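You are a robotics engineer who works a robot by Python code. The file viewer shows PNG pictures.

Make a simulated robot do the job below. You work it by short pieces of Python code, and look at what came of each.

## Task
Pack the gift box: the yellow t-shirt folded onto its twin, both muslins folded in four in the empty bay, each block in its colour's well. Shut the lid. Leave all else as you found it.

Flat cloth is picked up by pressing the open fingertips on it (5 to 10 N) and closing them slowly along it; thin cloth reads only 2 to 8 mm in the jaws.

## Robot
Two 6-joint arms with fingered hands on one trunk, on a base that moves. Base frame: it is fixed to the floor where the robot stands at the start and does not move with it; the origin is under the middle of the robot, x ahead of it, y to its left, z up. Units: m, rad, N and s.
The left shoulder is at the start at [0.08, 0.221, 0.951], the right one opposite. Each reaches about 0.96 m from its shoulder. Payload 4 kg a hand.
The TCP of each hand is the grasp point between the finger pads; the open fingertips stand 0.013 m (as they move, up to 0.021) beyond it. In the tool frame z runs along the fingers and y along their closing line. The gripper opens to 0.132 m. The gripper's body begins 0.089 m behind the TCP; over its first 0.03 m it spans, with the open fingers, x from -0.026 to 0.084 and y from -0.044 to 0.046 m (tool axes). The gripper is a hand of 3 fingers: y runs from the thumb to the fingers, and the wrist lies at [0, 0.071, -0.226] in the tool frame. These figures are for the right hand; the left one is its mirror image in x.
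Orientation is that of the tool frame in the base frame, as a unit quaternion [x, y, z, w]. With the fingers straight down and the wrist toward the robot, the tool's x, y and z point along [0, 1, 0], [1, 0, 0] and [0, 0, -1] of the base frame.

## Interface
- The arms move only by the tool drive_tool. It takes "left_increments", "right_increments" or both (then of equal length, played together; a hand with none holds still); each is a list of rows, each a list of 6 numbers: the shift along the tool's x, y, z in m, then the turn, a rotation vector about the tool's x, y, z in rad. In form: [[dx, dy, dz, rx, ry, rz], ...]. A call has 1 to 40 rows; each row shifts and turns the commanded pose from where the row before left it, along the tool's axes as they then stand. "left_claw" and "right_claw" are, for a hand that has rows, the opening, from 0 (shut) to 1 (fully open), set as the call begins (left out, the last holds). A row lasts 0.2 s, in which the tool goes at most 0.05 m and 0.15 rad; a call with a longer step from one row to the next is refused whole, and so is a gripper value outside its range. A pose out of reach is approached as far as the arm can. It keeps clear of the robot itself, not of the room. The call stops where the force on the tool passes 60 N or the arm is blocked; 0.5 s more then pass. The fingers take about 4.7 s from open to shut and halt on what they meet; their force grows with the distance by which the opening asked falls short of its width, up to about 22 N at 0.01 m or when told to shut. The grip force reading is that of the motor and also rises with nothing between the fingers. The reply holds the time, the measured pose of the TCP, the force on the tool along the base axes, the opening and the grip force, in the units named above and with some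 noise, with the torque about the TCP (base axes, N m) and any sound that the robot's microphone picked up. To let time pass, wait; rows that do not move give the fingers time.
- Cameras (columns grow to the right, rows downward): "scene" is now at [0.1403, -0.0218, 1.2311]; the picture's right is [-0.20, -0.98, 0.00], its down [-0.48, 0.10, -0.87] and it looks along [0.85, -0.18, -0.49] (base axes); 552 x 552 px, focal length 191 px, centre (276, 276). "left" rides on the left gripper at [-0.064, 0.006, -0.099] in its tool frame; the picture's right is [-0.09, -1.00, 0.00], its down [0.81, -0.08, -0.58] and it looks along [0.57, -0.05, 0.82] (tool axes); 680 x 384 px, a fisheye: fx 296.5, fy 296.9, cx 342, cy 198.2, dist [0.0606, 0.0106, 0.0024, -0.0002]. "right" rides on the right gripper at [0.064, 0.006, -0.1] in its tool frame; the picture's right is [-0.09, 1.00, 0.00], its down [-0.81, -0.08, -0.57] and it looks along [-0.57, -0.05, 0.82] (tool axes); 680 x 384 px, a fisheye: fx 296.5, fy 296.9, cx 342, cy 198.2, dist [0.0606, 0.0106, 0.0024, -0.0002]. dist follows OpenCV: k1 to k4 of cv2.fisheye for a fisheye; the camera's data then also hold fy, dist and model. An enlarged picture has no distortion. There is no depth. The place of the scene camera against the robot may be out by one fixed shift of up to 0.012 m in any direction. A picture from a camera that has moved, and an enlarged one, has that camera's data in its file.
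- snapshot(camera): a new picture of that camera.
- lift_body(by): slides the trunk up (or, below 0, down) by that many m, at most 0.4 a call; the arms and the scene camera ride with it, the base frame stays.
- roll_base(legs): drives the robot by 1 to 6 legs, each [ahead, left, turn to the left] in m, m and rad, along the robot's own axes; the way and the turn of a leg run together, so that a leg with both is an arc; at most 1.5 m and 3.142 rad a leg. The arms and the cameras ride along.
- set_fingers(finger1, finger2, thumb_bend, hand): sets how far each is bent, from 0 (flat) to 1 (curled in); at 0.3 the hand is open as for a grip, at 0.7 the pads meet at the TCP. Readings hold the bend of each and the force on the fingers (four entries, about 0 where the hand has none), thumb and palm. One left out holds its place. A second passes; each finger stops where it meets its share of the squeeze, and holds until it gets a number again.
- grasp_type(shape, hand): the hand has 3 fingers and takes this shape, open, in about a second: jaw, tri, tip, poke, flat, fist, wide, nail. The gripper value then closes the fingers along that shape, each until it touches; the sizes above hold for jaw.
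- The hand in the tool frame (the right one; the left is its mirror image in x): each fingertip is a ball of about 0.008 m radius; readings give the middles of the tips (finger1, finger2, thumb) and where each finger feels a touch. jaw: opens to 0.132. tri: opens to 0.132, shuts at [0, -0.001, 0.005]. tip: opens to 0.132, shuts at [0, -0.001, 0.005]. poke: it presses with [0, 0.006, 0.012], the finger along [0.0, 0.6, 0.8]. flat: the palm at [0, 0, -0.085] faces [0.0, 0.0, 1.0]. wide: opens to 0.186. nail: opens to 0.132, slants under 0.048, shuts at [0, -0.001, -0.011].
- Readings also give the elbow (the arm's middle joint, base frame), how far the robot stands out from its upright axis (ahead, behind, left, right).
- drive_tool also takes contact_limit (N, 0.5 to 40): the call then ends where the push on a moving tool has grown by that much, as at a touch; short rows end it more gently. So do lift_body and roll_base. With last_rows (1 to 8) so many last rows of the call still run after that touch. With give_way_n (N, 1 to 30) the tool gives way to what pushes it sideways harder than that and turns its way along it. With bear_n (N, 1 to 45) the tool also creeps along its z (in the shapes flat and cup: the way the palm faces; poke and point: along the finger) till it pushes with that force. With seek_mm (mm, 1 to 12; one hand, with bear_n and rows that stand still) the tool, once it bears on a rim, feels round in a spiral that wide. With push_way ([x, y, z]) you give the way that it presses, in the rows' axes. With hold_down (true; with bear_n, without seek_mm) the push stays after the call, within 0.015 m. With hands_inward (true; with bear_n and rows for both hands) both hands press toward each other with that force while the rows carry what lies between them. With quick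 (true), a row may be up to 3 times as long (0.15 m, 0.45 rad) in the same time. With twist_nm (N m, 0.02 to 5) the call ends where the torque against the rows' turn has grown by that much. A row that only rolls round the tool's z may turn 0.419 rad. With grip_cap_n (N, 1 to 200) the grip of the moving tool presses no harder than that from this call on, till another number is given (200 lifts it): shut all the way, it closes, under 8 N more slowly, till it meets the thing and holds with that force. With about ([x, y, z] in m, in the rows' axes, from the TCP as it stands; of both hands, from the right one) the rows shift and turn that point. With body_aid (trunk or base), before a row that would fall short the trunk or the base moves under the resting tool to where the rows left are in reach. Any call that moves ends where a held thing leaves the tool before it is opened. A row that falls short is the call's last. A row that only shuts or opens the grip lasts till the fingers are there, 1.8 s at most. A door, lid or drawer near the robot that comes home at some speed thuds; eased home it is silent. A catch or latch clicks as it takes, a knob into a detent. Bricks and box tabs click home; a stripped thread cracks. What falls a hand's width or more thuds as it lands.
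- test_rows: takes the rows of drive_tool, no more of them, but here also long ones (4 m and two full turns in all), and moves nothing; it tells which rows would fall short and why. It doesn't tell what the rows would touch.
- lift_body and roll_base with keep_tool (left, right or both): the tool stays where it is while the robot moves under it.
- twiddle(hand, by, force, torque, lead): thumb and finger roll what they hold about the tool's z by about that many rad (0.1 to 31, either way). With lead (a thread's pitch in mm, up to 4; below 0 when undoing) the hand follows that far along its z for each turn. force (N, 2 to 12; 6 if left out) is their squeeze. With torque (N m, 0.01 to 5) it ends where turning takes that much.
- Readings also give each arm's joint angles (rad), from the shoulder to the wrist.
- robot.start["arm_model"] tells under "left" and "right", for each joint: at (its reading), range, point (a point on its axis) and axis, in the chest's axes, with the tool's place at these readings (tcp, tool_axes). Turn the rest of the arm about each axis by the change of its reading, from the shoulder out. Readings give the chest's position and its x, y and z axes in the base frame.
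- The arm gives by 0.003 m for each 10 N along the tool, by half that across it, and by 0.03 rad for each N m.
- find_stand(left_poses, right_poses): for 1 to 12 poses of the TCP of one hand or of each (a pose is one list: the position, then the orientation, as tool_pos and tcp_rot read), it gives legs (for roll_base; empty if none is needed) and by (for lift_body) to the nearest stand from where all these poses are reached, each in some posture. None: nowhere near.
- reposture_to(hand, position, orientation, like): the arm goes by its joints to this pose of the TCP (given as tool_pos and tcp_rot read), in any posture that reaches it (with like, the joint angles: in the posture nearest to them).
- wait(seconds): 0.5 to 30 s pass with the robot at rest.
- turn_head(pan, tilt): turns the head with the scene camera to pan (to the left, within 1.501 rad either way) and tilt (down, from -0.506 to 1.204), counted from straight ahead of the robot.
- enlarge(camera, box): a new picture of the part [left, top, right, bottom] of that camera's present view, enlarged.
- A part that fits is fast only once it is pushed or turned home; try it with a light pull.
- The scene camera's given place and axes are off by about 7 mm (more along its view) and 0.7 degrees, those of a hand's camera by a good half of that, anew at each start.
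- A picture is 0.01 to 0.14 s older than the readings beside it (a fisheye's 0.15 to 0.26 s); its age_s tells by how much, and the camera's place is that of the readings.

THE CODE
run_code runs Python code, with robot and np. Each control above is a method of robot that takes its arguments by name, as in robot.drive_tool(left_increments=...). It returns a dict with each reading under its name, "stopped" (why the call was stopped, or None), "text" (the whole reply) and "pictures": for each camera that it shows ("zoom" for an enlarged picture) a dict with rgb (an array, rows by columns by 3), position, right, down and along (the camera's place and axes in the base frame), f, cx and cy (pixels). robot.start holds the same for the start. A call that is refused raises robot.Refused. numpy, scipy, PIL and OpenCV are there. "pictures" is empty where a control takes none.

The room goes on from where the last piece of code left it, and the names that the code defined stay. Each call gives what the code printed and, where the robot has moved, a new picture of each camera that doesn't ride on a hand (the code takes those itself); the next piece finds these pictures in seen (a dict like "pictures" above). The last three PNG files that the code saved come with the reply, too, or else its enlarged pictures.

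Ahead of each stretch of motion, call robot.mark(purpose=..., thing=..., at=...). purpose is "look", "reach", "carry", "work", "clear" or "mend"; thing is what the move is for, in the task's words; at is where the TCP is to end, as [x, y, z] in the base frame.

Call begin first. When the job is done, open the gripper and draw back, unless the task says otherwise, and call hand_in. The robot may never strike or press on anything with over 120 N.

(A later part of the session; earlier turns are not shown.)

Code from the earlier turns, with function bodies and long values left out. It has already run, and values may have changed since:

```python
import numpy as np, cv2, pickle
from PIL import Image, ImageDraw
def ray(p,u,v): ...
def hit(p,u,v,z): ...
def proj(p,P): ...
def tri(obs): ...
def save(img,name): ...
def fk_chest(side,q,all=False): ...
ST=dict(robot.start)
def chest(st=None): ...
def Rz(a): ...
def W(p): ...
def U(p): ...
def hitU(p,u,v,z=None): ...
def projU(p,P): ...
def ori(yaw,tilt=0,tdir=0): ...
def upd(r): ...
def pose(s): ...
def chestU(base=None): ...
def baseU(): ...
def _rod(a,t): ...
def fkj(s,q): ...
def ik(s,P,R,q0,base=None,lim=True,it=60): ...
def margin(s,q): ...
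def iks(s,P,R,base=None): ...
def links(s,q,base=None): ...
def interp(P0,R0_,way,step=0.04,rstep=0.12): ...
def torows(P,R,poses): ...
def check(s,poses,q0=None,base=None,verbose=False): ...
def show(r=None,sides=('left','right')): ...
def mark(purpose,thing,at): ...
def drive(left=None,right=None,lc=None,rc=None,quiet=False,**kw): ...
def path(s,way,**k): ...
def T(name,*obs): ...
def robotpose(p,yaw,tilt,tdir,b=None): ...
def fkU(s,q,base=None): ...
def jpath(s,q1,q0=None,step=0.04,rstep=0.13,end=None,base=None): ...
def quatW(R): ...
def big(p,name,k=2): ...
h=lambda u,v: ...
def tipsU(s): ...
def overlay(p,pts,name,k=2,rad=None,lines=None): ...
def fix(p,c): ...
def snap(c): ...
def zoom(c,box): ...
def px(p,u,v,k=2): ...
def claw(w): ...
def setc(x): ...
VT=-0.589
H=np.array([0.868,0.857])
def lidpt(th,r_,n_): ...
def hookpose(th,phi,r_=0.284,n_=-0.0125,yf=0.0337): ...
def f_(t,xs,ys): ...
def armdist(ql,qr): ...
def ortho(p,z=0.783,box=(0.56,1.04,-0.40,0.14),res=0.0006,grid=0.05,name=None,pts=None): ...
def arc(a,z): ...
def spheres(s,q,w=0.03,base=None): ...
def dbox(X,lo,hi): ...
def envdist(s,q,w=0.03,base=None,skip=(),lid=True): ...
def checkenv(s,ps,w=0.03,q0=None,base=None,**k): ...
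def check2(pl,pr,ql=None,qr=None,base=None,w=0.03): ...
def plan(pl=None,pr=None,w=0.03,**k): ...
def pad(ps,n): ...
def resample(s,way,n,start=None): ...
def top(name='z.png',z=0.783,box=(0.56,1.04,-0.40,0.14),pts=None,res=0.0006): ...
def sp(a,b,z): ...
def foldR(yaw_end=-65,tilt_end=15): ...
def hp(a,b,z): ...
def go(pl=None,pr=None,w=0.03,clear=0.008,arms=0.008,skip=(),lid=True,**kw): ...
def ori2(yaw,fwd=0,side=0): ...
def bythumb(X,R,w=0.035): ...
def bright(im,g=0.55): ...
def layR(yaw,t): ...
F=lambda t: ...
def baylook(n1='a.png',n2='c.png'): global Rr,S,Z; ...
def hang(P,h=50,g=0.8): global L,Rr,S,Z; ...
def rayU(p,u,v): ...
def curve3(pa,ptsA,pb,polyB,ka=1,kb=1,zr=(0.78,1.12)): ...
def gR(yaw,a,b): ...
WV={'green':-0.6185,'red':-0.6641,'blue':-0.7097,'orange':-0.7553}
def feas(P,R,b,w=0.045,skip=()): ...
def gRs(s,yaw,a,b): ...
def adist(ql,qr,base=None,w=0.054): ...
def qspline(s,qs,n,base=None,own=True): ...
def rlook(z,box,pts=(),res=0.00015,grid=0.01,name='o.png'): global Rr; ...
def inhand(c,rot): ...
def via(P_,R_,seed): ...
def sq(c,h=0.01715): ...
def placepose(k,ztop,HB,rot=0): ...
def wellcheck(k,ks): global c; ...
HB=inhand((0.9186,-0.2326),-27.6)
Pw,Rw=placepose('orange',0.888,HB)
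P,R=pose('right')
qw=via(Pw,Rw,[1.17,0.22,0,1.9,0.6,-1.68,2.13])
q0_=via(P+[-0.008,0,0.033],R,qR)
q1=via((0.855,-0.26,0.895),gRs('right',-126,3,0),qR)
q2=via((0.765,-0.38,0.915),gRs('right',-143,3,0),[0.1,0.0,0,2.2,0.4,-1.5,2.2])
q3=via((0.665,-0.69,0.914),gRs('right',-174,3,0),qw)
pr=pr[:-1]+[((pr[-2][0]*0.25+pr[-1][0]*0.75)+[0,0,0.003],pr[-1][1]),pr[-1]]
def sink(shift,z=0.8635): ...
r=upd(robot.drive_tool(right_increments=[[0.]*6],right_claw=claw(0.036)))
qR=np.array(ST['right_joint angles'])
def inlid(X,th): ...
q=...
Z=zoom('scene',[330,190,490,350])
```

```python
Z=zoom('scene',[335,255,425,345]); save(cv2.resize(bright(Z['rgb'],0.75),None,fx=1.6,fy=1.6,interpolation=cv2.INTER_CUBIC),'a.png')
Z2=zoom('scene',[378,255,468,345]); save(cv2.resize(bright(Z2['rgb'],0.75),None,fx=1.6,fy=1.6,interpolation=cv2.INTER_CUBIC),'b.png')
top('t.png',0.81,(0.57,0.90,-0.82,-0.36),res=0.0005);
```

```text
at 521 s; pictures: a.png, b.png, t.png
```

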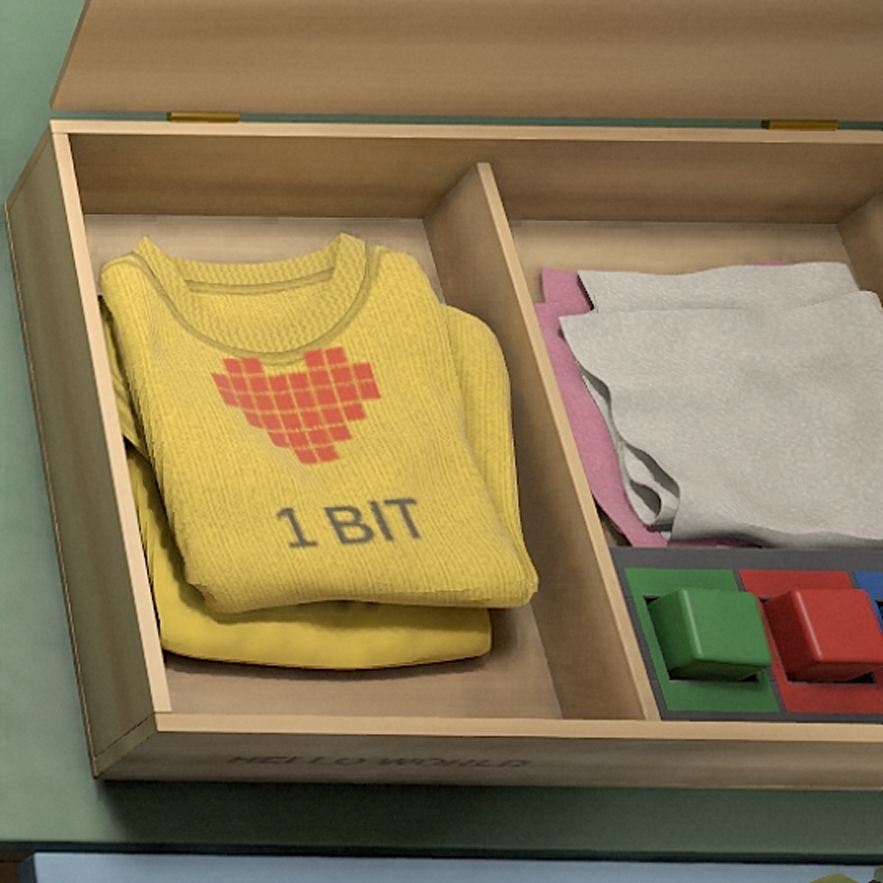

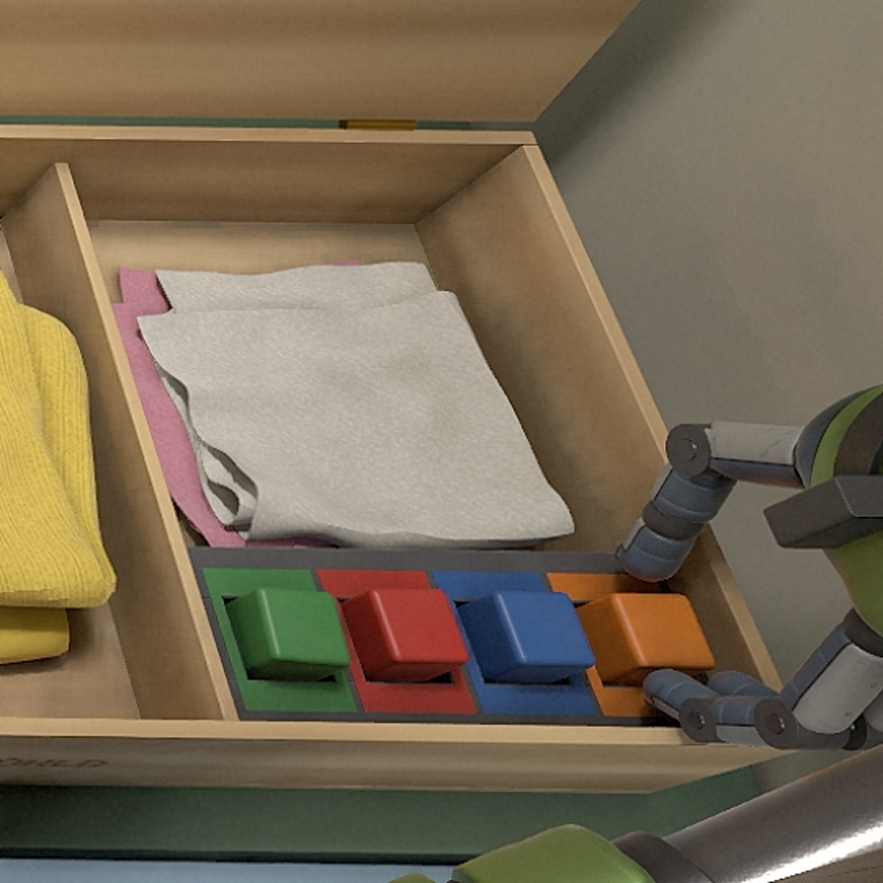

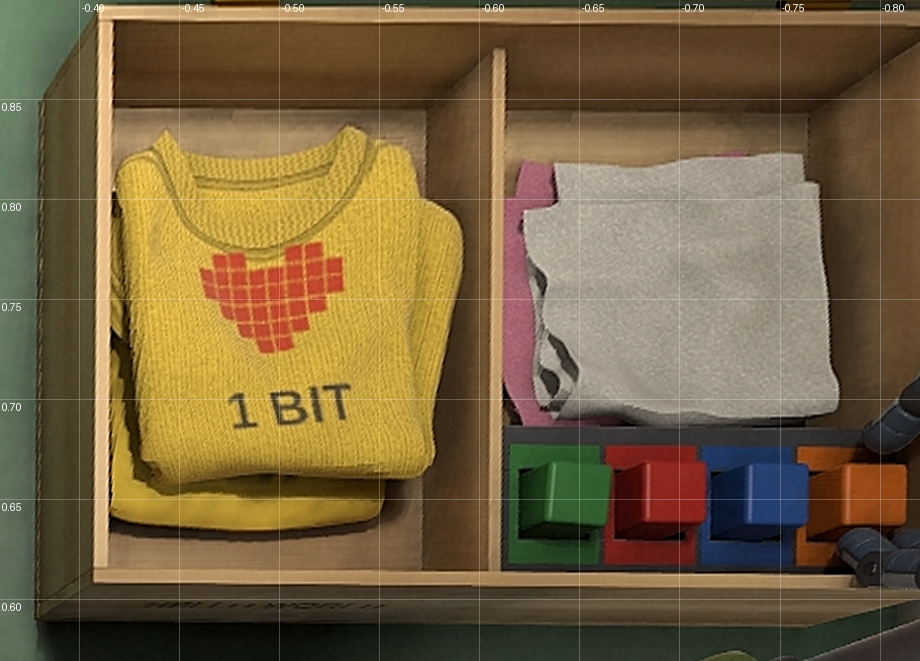

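```python
q=np.array([1.23,-0.01,0,2.49,1.16,-1.54,2.52])
for th in (60,52,45,37):
    o=[]
    for phi in (28,33,37,42,47):
        P_,R_=hookpose(th,phi,0.275,-0.0125,0.028); q_,e=ik('right',P_,R_,q); o.append('%d: e%.3f m%.2f'%(phi,e,margin('right',q_)))
    print(th,o)
P,R=pose('right'); qR=np.array(ST['right_joint angles'])
up1=path('right',[(P+[0.001,0,0.008],R,1),(P+[0.003,0.003,0.03],R,1)])
qa=via(*up1[-1],qR)
Pg,Rg=hookpose(103,20,0.25,-0.017,0.028); print(Pg)
er=np.array([0.225,0,0.974])
Pa=Pg+er*0.044+[-0.004,0,0]
qb=via((0.74,-0.68,1.03),ori(180,14,0),[0.9,0.3,0,2.2,0.7,-1.7,2.6])
qc=via((0.87,-0.60,1.165),ori(180,20,0),[0.68,0.52,0,2.13,0.59,-1.62,2.84])
qd=via(Pa,Rg,qc)
pr=up1+qspline('right',[qa,qb,qc,qd],None,own=False)
print([p_[0].round(3).tolist() for p_ in pr])
plan(None,pr,w=0.04,skip=('wells',))
print([envdist('right',ik('right',*p_,qd)[0],0.04) for p_ in pr[-4:]+[(Pg+er*k,Rg) for k in (0.03,0.02,0.01,0)]])
```

```text
60 ['28: e0.000 m0.12', '33: e0.000 m0.11', '37: e0.000 m0.10', '42: e0.000 m0.09', '47: e0.000 m0.10']
52 ['28: e0.000 m0.09', '33: e0.000 m0.08', '37: e0.000 m0.08', '42: e0.000 m0.08', '47: e0.000 m0.09']
45 ['28: e0.000 m0.08', '33: e0.000 m0.08', '37: e0.000 m0.08', '42: e0.000 m0.09', '47: e0.000 m0.10']
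37 ['28: e0.000 m0.09', '33: e0.000 m0.09', '37: e0.000 m0.10', '42: e0.000 m0.12', '47: e0.000 m0.14']
[ 0.9323 -0.589   1.1187]
[[0.641, -0.757, 0.872], [0.643, -0.754, 0.894], [0.664, -0.739, 0.927], [0.685, -0.724, 0.96], [0.706, -0.707, 0.992], [0.73, -0.688, 1.021], [0.758, -0.669, 1.045], [0.786, -0.654, 1.072], [0.813, -0.639, 1.101], [0.838, -0.623, 1.13], [0.863, -0.605, 1.158], [0.898, -0.591, 1.172], [0.938, -0.589, 1.162]]
right n 13 err 0.0001 margin 0.12 dq 0.12 q [ 0.58  0.71  0.    1.91  0.49 -1.65  2.87] step 0.042 0.07 [(0.004, 'tip', 'bF', 0), (0.009, 'tip', 'lid', 12), (0.059, 'tip', 'bR', 2)]
arms (0.403, 'up', 'up', 0)
[(0.044, 'tmid', 'lid'), (0.035, 'ttip', 'lid'), (0.023, 'ttip', 'lid'), (0.009, 'tip', 'lid'), (0.005, 'tip', 'lid'), (0.005, 'tip', 'lid'), (0.005, 'tip', 'lid'), (0.005, 'tip', 'lid')]
at 521 s; pictures: none, as the robot has not moved
```

```python
r=drive(right=up1)
qa=np.array(ST['right_joint angles'])
Pa=np.array([0.933,-0.589,1.164]); qd=via(Pa,Rg,qc)
pr=qspline('right',[qa,qb,qc,qd],None)
pr=pr[:-1]+[(pr[-2][0]*0.3+pr[-1][0]*0.7,pr[-1][1]),pr[-1]]
mark('reach','lid',Pg)
r=go(None,pr,w=0.042,rc=claw(0.042),skip=('wells',))
Rr=snap('right'); I=Image.fromarray(cv2.resize(bright(Rr['rgb'],0.65),None,fx=2,fy=2,interpolation=cv2.INTER_CUBIC)); d=ImageDraw.Draw(I)
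for r_,vs in ((0.293,(-0.625,-0.553)),(0.272,(-0.625,-0.553,-0.389,-0.5))):
    for n_ in (-0.002,0.008):
        for v_ in vs:
            X=lidpt(103,r_,n_); X[1]=v_; q_=projU(Rr,[X])[0]*2+0.5; d.ellipse([q_[0]-3,q_[1]-3,q_[0]+3,q_[1]+3],outline=(255,0,0))
I.save('r.png')
Z=zoom('scene',[385,160,477,252]); save(bright(Z['rgb'],0.75),'s.png')
```

```text
stopped: None t 522.4 
right P [ 0.6426 -0.7537  0.8944] yaw 178.9 z [ 0.   -0.05 -1.  ] w 0.0358 ff 0.0 F [-0.3 -0.6 -1.3] q [ 1.18  0.26  0.    1.85  0.62 -1.71  2.19]
right n 12 err 0.0 margin 0.12 dq 0.1 [(0.015, 'tip', 'lid', 11), (0.059, 'tip', 'bR', 0), (0.082, 'cam', 'rwall', 1)]
arms (0.406, 'up', 'up', 0)
stopped: None t 525.3 
right P [ 0.9345 -0.5893  1.1623] yaw -180.0 z [ 0.34  0.   -0.94] w 0.042 ff 0.0 F [-0.2 -0.2 -0.4] q [ 0.59  0.71  0.    1.93  0.5  -1.67  2.88]
at 525 s; pictures: scene, r.png, s.png
```

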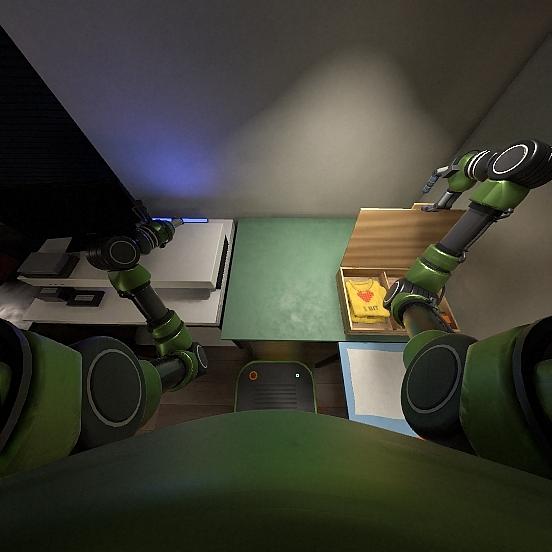

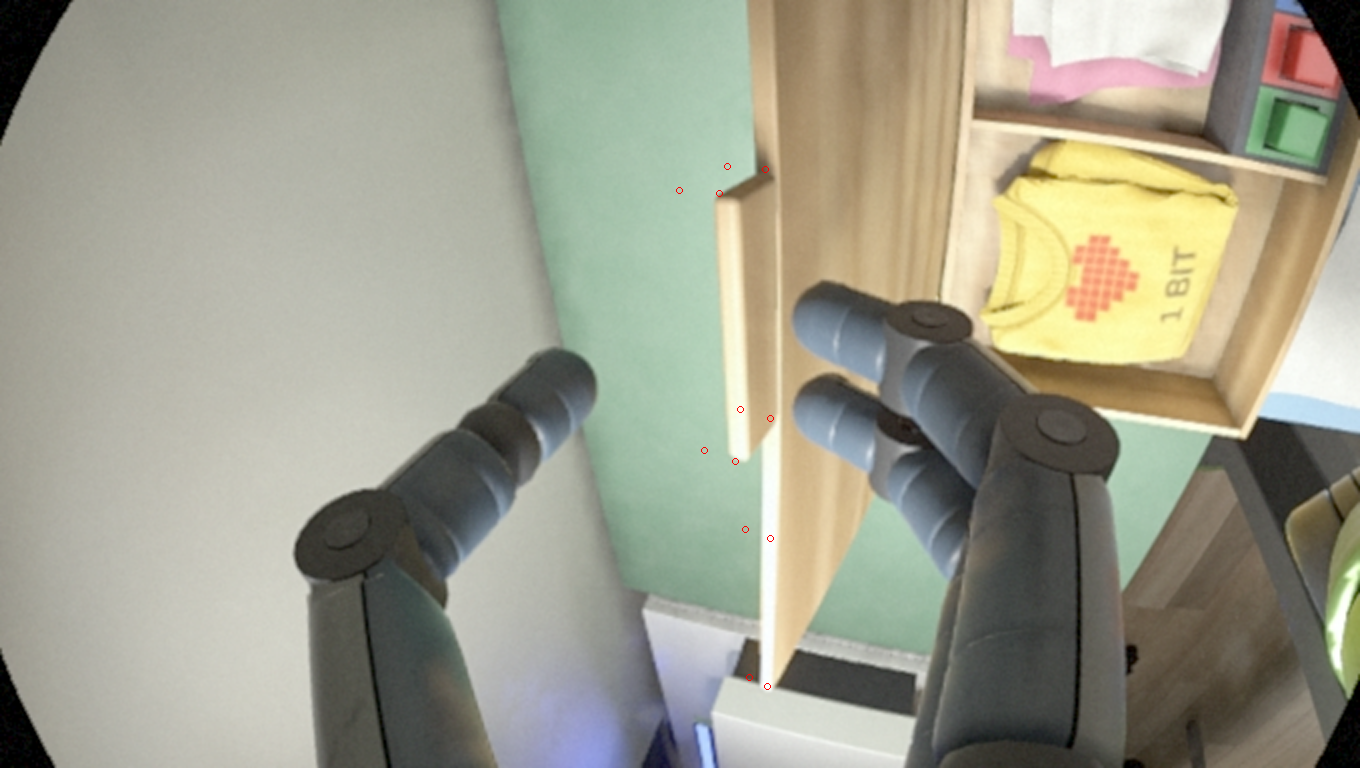

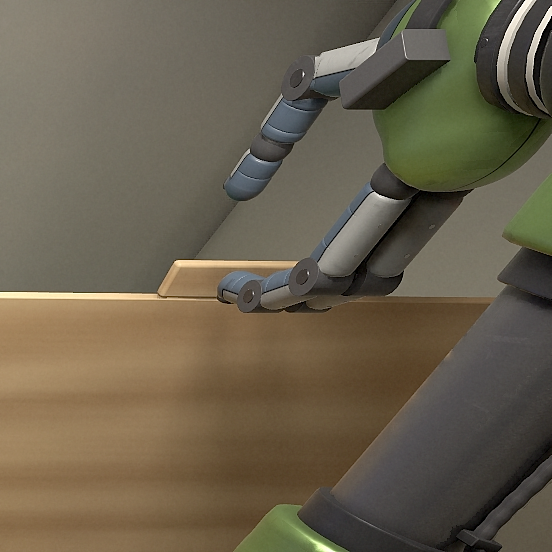

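```python
TAB=np.array([(103,20,0.25,-0.019),(97,21.5,0.252,-0.017),(90,24,0.256,-0.015),(75,29,0.262,-0.0125),(60,33,0.269,-0.0125),(45,37,0.275,-0.0125),(30,39,0.279,-0.0125),(15,38,0.283,-0.0125),(5,36,0.2848,-0.0125),(0,35,0.285,-0.0125)])[::-1]
def lp(th): return hookpose(th,*[np.interp(th,TAB[:,0],TAB[:,i]) for i in(1,2,3)],0.025)
Pg,Rg=lp(103)
pr=[(Pg+er*0.024+[-0.002,0,0],Rg),(Pg+er*0.006,Rg),(Pg,Rg)]
print([envdist('right',ik('right',*p_,qd)[0],0.034) for p_ in pr])
ths=[101,98,94.5,90.5,86,81,76,70.5,65,59.5,54,48.5,43,38.5,35]
arc_=[lp(t) for t in ths]
rest=[lp(t) for t in (30,24,18,12,8,5,3,1.5,0)]
t_=robot.test_rows(right_increments=torows(*pose('right'),pr+arc_+rest)); print(t_['text'])
plan(None,pr+arc_+rest,w=0.034,lid=False)
```

```text
[(0.006, 'ttip', 'lid'), (0.007, 'tip', 'lid'), (0.007, 'tip', 'lid')]
every row is in reach
right fingertips at the last pose, as now bent (base frame): [[0.777, -0.306, 0.841], [0.767, -0.284, 0.841], [0.816, -0.275, 0.876]]
right n 27 err 0.0002 margin 0.08 dq 0.09 q [ 1.51 -0.32  0.    2.13  1.3  -1.57  1.82] step 0.030 0.03 [(0.001, 'tip', 'bF', 24), (0.115, 'elb', 'table', 16)]
arms (0.261, 'elb', 'elb', 26)
at 525 s; pictures: scene
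```

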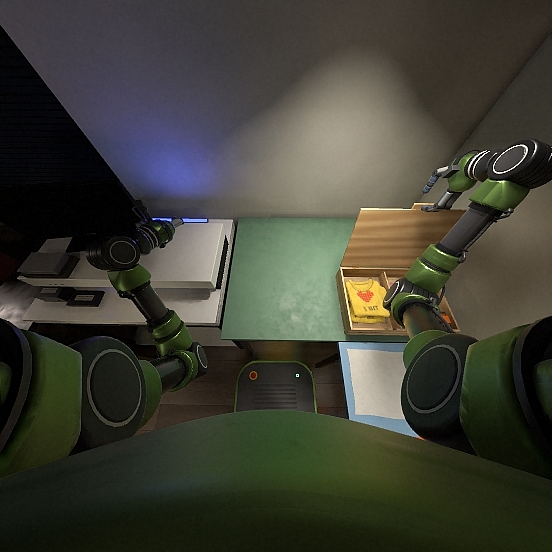

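```python
mark('work','lid',lp(0)[0])
r=go(None,pr+arc_,w=0.034,rc=claw(0.034),lid=False)
print(ST['right_touch'],ST['right_finger forces'],ST['right_fingertips'],r.get('sound'))
Rr=snap('right'); save(cv2.resize(bright(Rr['rgb'],0.65),None,fx=2,fy=2,interpolation=cv2.INTER_CUBIC),'r.png')
Z=zoom('scene',[330,220,500,390]); save(bright(Z['rgb'],0.75),'s.png')
```

```text
right n 18 err 0.0001 margin 0.08 dq 0.09 [(0.092, 'elb', 'bF', 9), (0.115, 'elb', 'table', 16)]
arms (0.328, 'elb', 'elb', 17)
stopped: None t 529.5 
right P [ 0.6507 -0.5885  1.0245] yaw 179.6 z [ 0.62  0.   -0.78] w 0.0349 ff 0.0 F [-1.2 -0.1 -1.5] q [ 1.36 -0.14  0.    2.45  1.27 -1.55  2.35]
[[0.0128, 0.0177, 0.0029], [-0.0115, 0.0184, 0.003], None] [0.7, 0.7, 0.0, 0.0, 0.0, 0.0] [[0.0123, 0.025, 0.0056], [-0.0122, 0.0249, 0.0057], [0.0007, -0.0259, 0.0044]] None
at 529 s; pictures: scene, r.png, s.png
```

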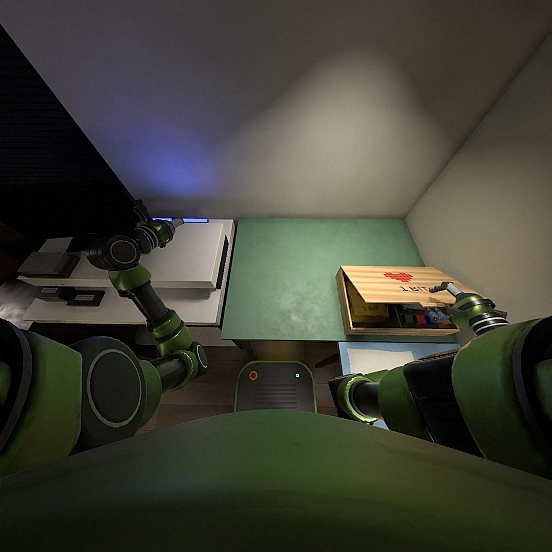

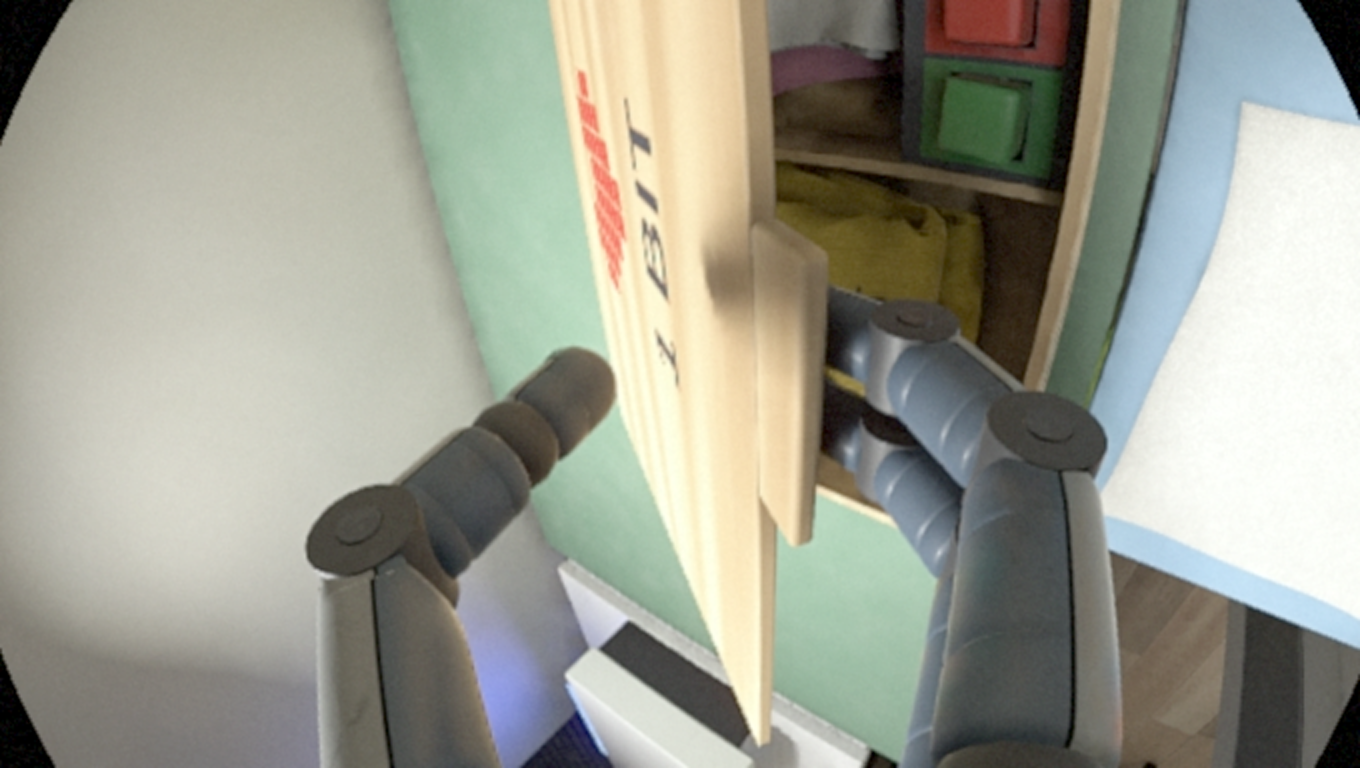

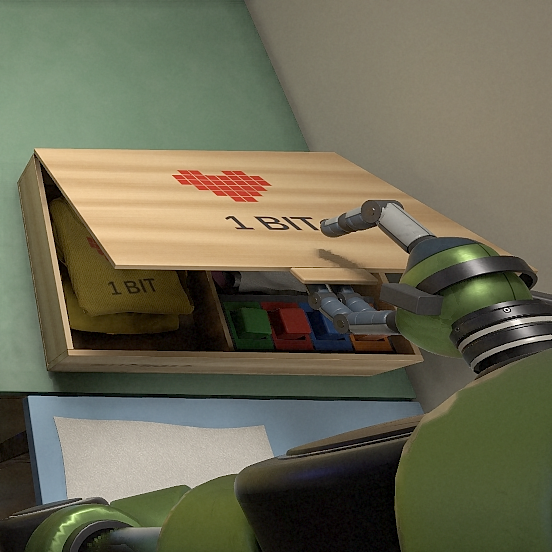

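```python
rest=[lp(t) for t in (31,26,21,16,11.5,8,5.5,3.7,2.5,1.6,0.9,0.3)]
r=go(None,rest,w=0.034,lid=False,clear=0.0)
print(r['text'][:400]); print(ST['right_touch'],ST['right_finger forces'],tipsU('right'))
Rr=snap('right'); save(cv2.resize(bright(Rr['rgb'],0.65),None,fx=2,fy=2,interpolation=cv2.INTER_CUBIC),'r.png')
Z=zoom('scene',[330,230,480,380]); save(bright(Z['rgb'],0.75),'s.png')
```

```text
right n 12 err 0.0001 margin 0.14 dq 0.08 [(0.001, 'tip', 'bF', 7), (0.116, 'elb', 'table', 0)]
arms (0.262, 'elb', 'elb', 10)
stopped: None t 532.9 
right P [ 0.6    -0.5895  0.8648] yaw -179.5 z [ 0.58 -0.   -0.82] w 0.0344 ff 0.0 F [-0.5 -0.4 -0.3] q [ 1.52 -0.32  0.    2.13  1.31 -1.58  1.82]
time_s: 532.9
left_tool_pos: [0.6924, 0.5981, 1.1145]
left_tcp_rot: [-0.324, 0.795, 0.22, 0.463]
left_wrist_force: [-2.5, 0.5, 1.9]
left_ft_torque: [-0.19, -0.01, -0.31]
left_width: 0.0519
left_finger_force: 0.0
left_shape: jaw
left_bend: [0.54, 0.54, 0.54]
left_finger forces: [0.0, 0.1, 0.0, 0.0, 0.0, 0.1]
left_fingertips: [[-0.0121, 0.0343, 0.0053], [0.0114, 0.0335, 0.0049], [-0.0001, -0.0342, 0
[[0.0128, 0.0177, 0.0029], [-0.0115, 0.0184, 0.003], None] [0.0, 0.0, 0.0, 0.0, 0.0, 0.0] [[ 0.5828 -0.6019  0.8458]
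 [ 0.5829 -0.5774  0.8457]
 [ 0.6237 -0.59    0.8762]]
at 533 s; pictures: scene, r.png, s.png
```

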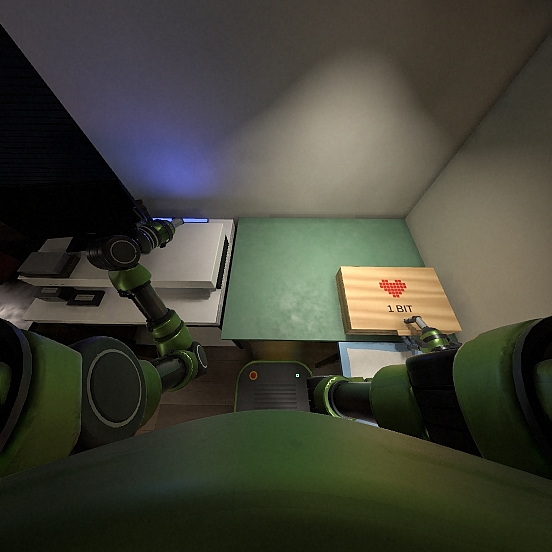

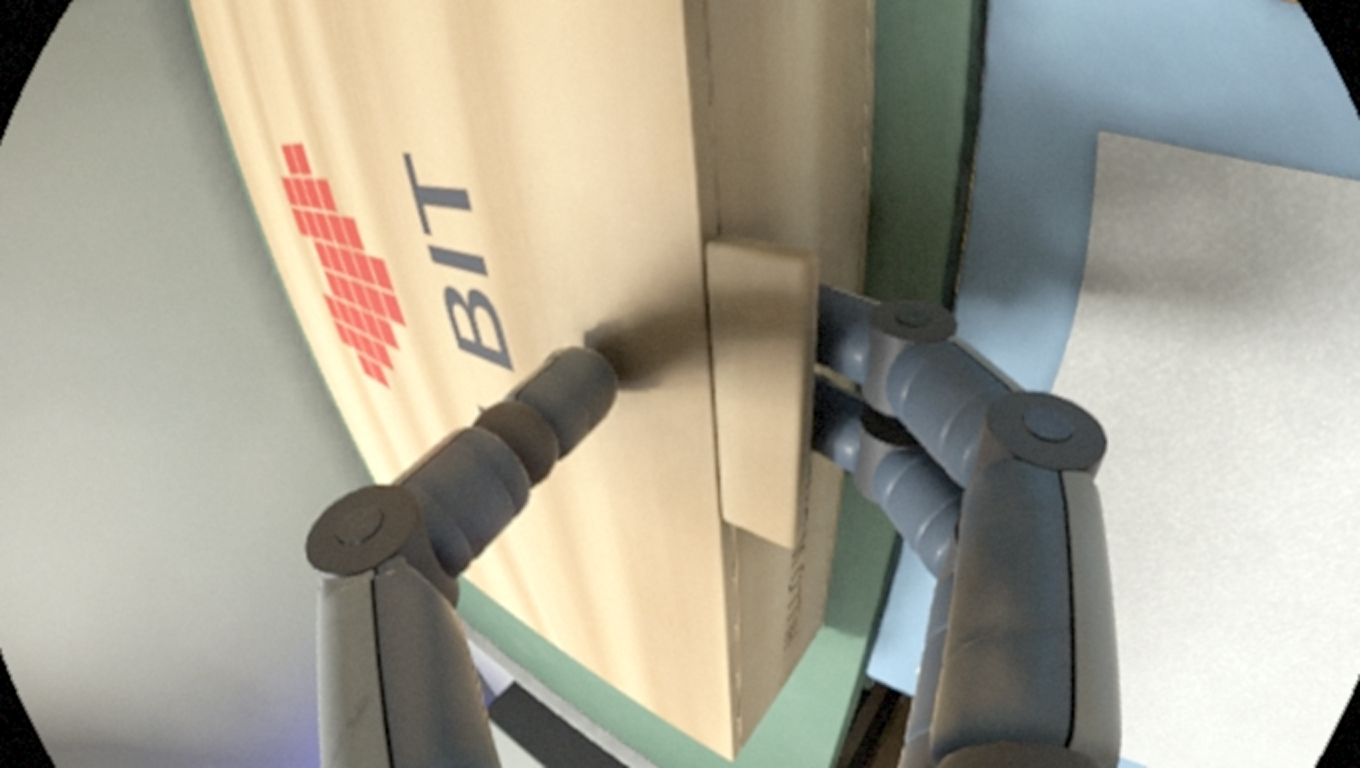

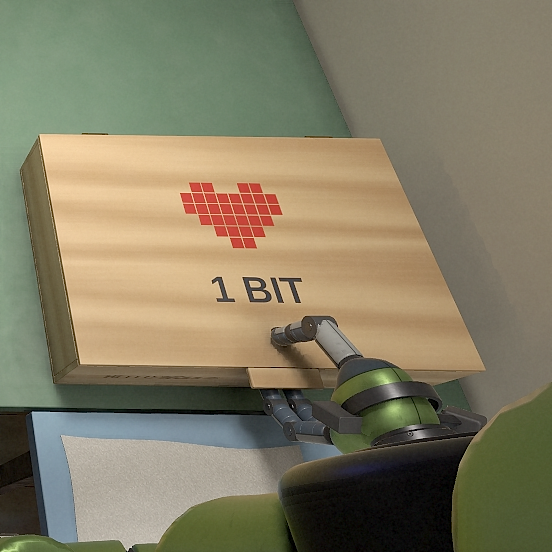

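```python
P,R=pose('right')
way=[(P+[-0.008,0,0],R,1),(P+[-0.018,0,0],R,1),(P+[-0.027,0,0.003],R,1),(P+[-0.032,0,0.02],R,1),(P+[-0.035,0,0.05],R,1),(P+[-0.036,-0.004,0.085],R,1),(P+[-0.036,-0.008,0.115],R,1)]
pr=path('right',way)
LIDTH=0.0
plan(None,pr,w=0.10)
print(robot.test_rows(right_increments=torows(*pose('right'),pr))['text'])
```

```text
right n 7 err 0.0002 margin 0.19 dq 0.12 q [ 1.65 -0.19  0.    2.38  1.4  -1.78  2.16] step 0.035 0.00 [(0.019, 'ttip', 'lid', 0)]
arms (0.263, 'elb', 'elb', 0)
every row is in reach
right fingertips at the last pose, as now bent (base frame): [[0.75, -0.328, 0.961], [0.74, -0.307, 0.961], [0.783, -0.3, 0.991]]
at 533 s; pictures: scene
```

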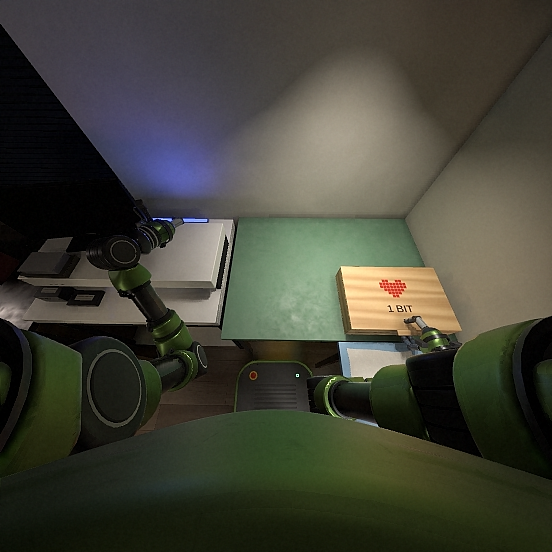

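```python
mark('clear','lid',pr[-1][0])
r=go(None,pr,w=0.10,rc=claw(0.10)); print(r.get('sound'))
r=upd(robot.wait(seconds=1.0)); show(r)
Rr=snap('right'); save(cv2.resize(bright(Rr['rgb'],0.65),None,fx=2,fy=2,interpolation=cv2.INTER_CUBIC),'r.png')
Z=zoom('scene',[325,240,475,390]); save(bright(Z['rgb'],0.75),'s.png')
Z=zoom('scene',[0,130,300,430]); save(bright(Z['rgb'],0.65),'t.png')
```

```text
right n 7 err 0.0002 margin 0.19 dq 0.12 [(0.019, 'ttip', 'lid', 0)]
arms (0.263, 'elb', 'elb', 0)
stopped: None t 534.8 
right P [ 0.5645 -0.5981  0.98  ] yaw -179.5 z [ 0.57  0.   -0.82] w 0.1007 ff 0.2 F [-0.7  0.6 -0.7] q [ 1.66 -0.18  0.    2.38  1.4  -1.78  2.16]
None
stopped: None t 535.8 
left P [0.8782 0.2569 1.1145] yaw 111.5 z [ 0.81  0.35 -0.47] w 0.0519 ff 0.1 F [-1.9  1.6  1.8] q [ 0.44  0.13  0.    2.43  0.74 -1.55  1.44]
right P [ 0.5645 -0.5981  0.9796] yaw -179.5 z [ 0.58 -0.   -0.82] w 0.1007 ff 0.0 F [-0.6  0.5 -0.8] q [ 1.66 -0.18  0.    2.38  1.4  -1.78  2.16]
at 536 s; pictures: scene, r.png, s.png, t.png
```

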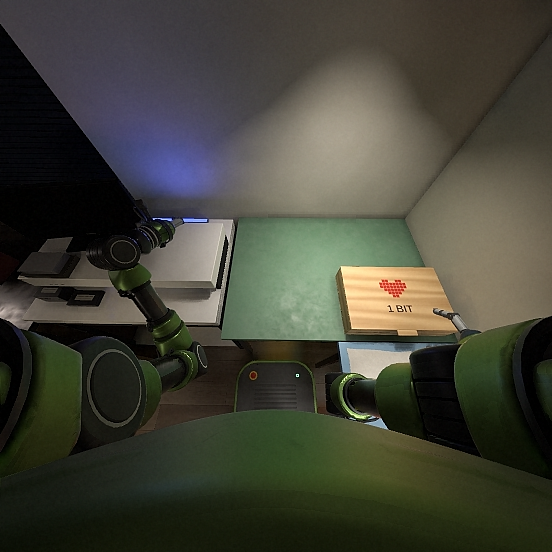

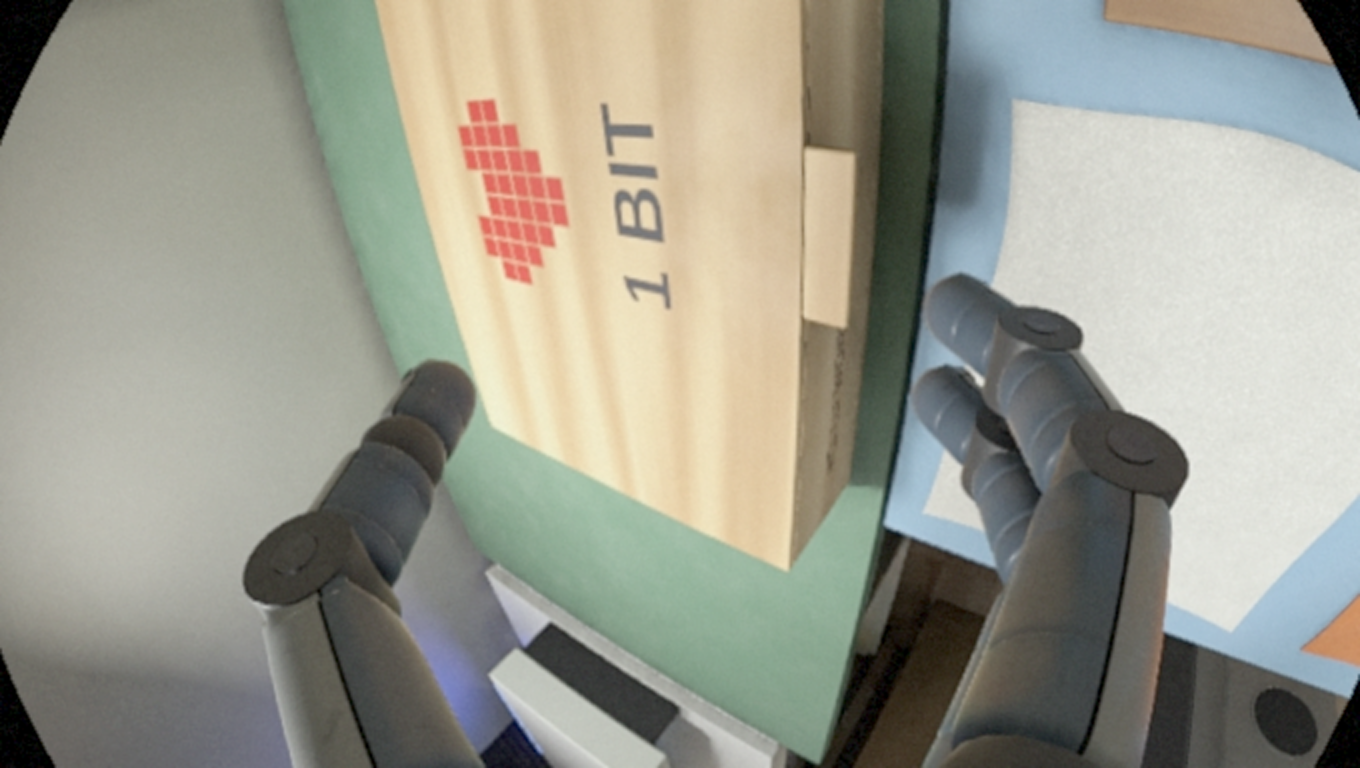

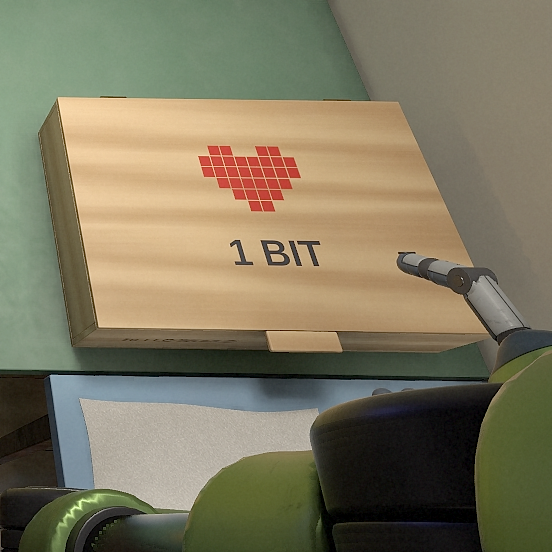

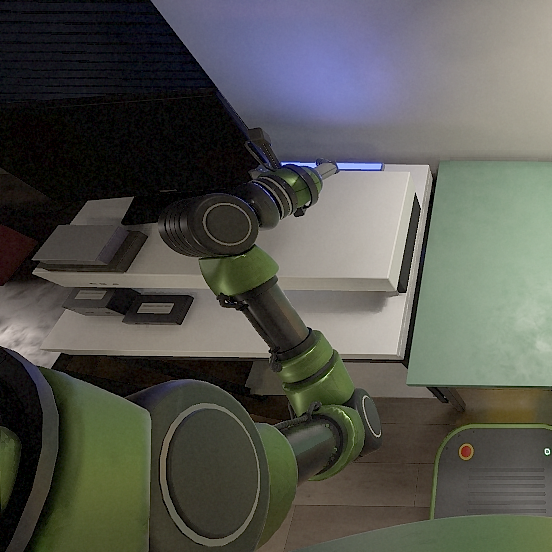

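Request:
hand_in()

```text
Handed in.
```

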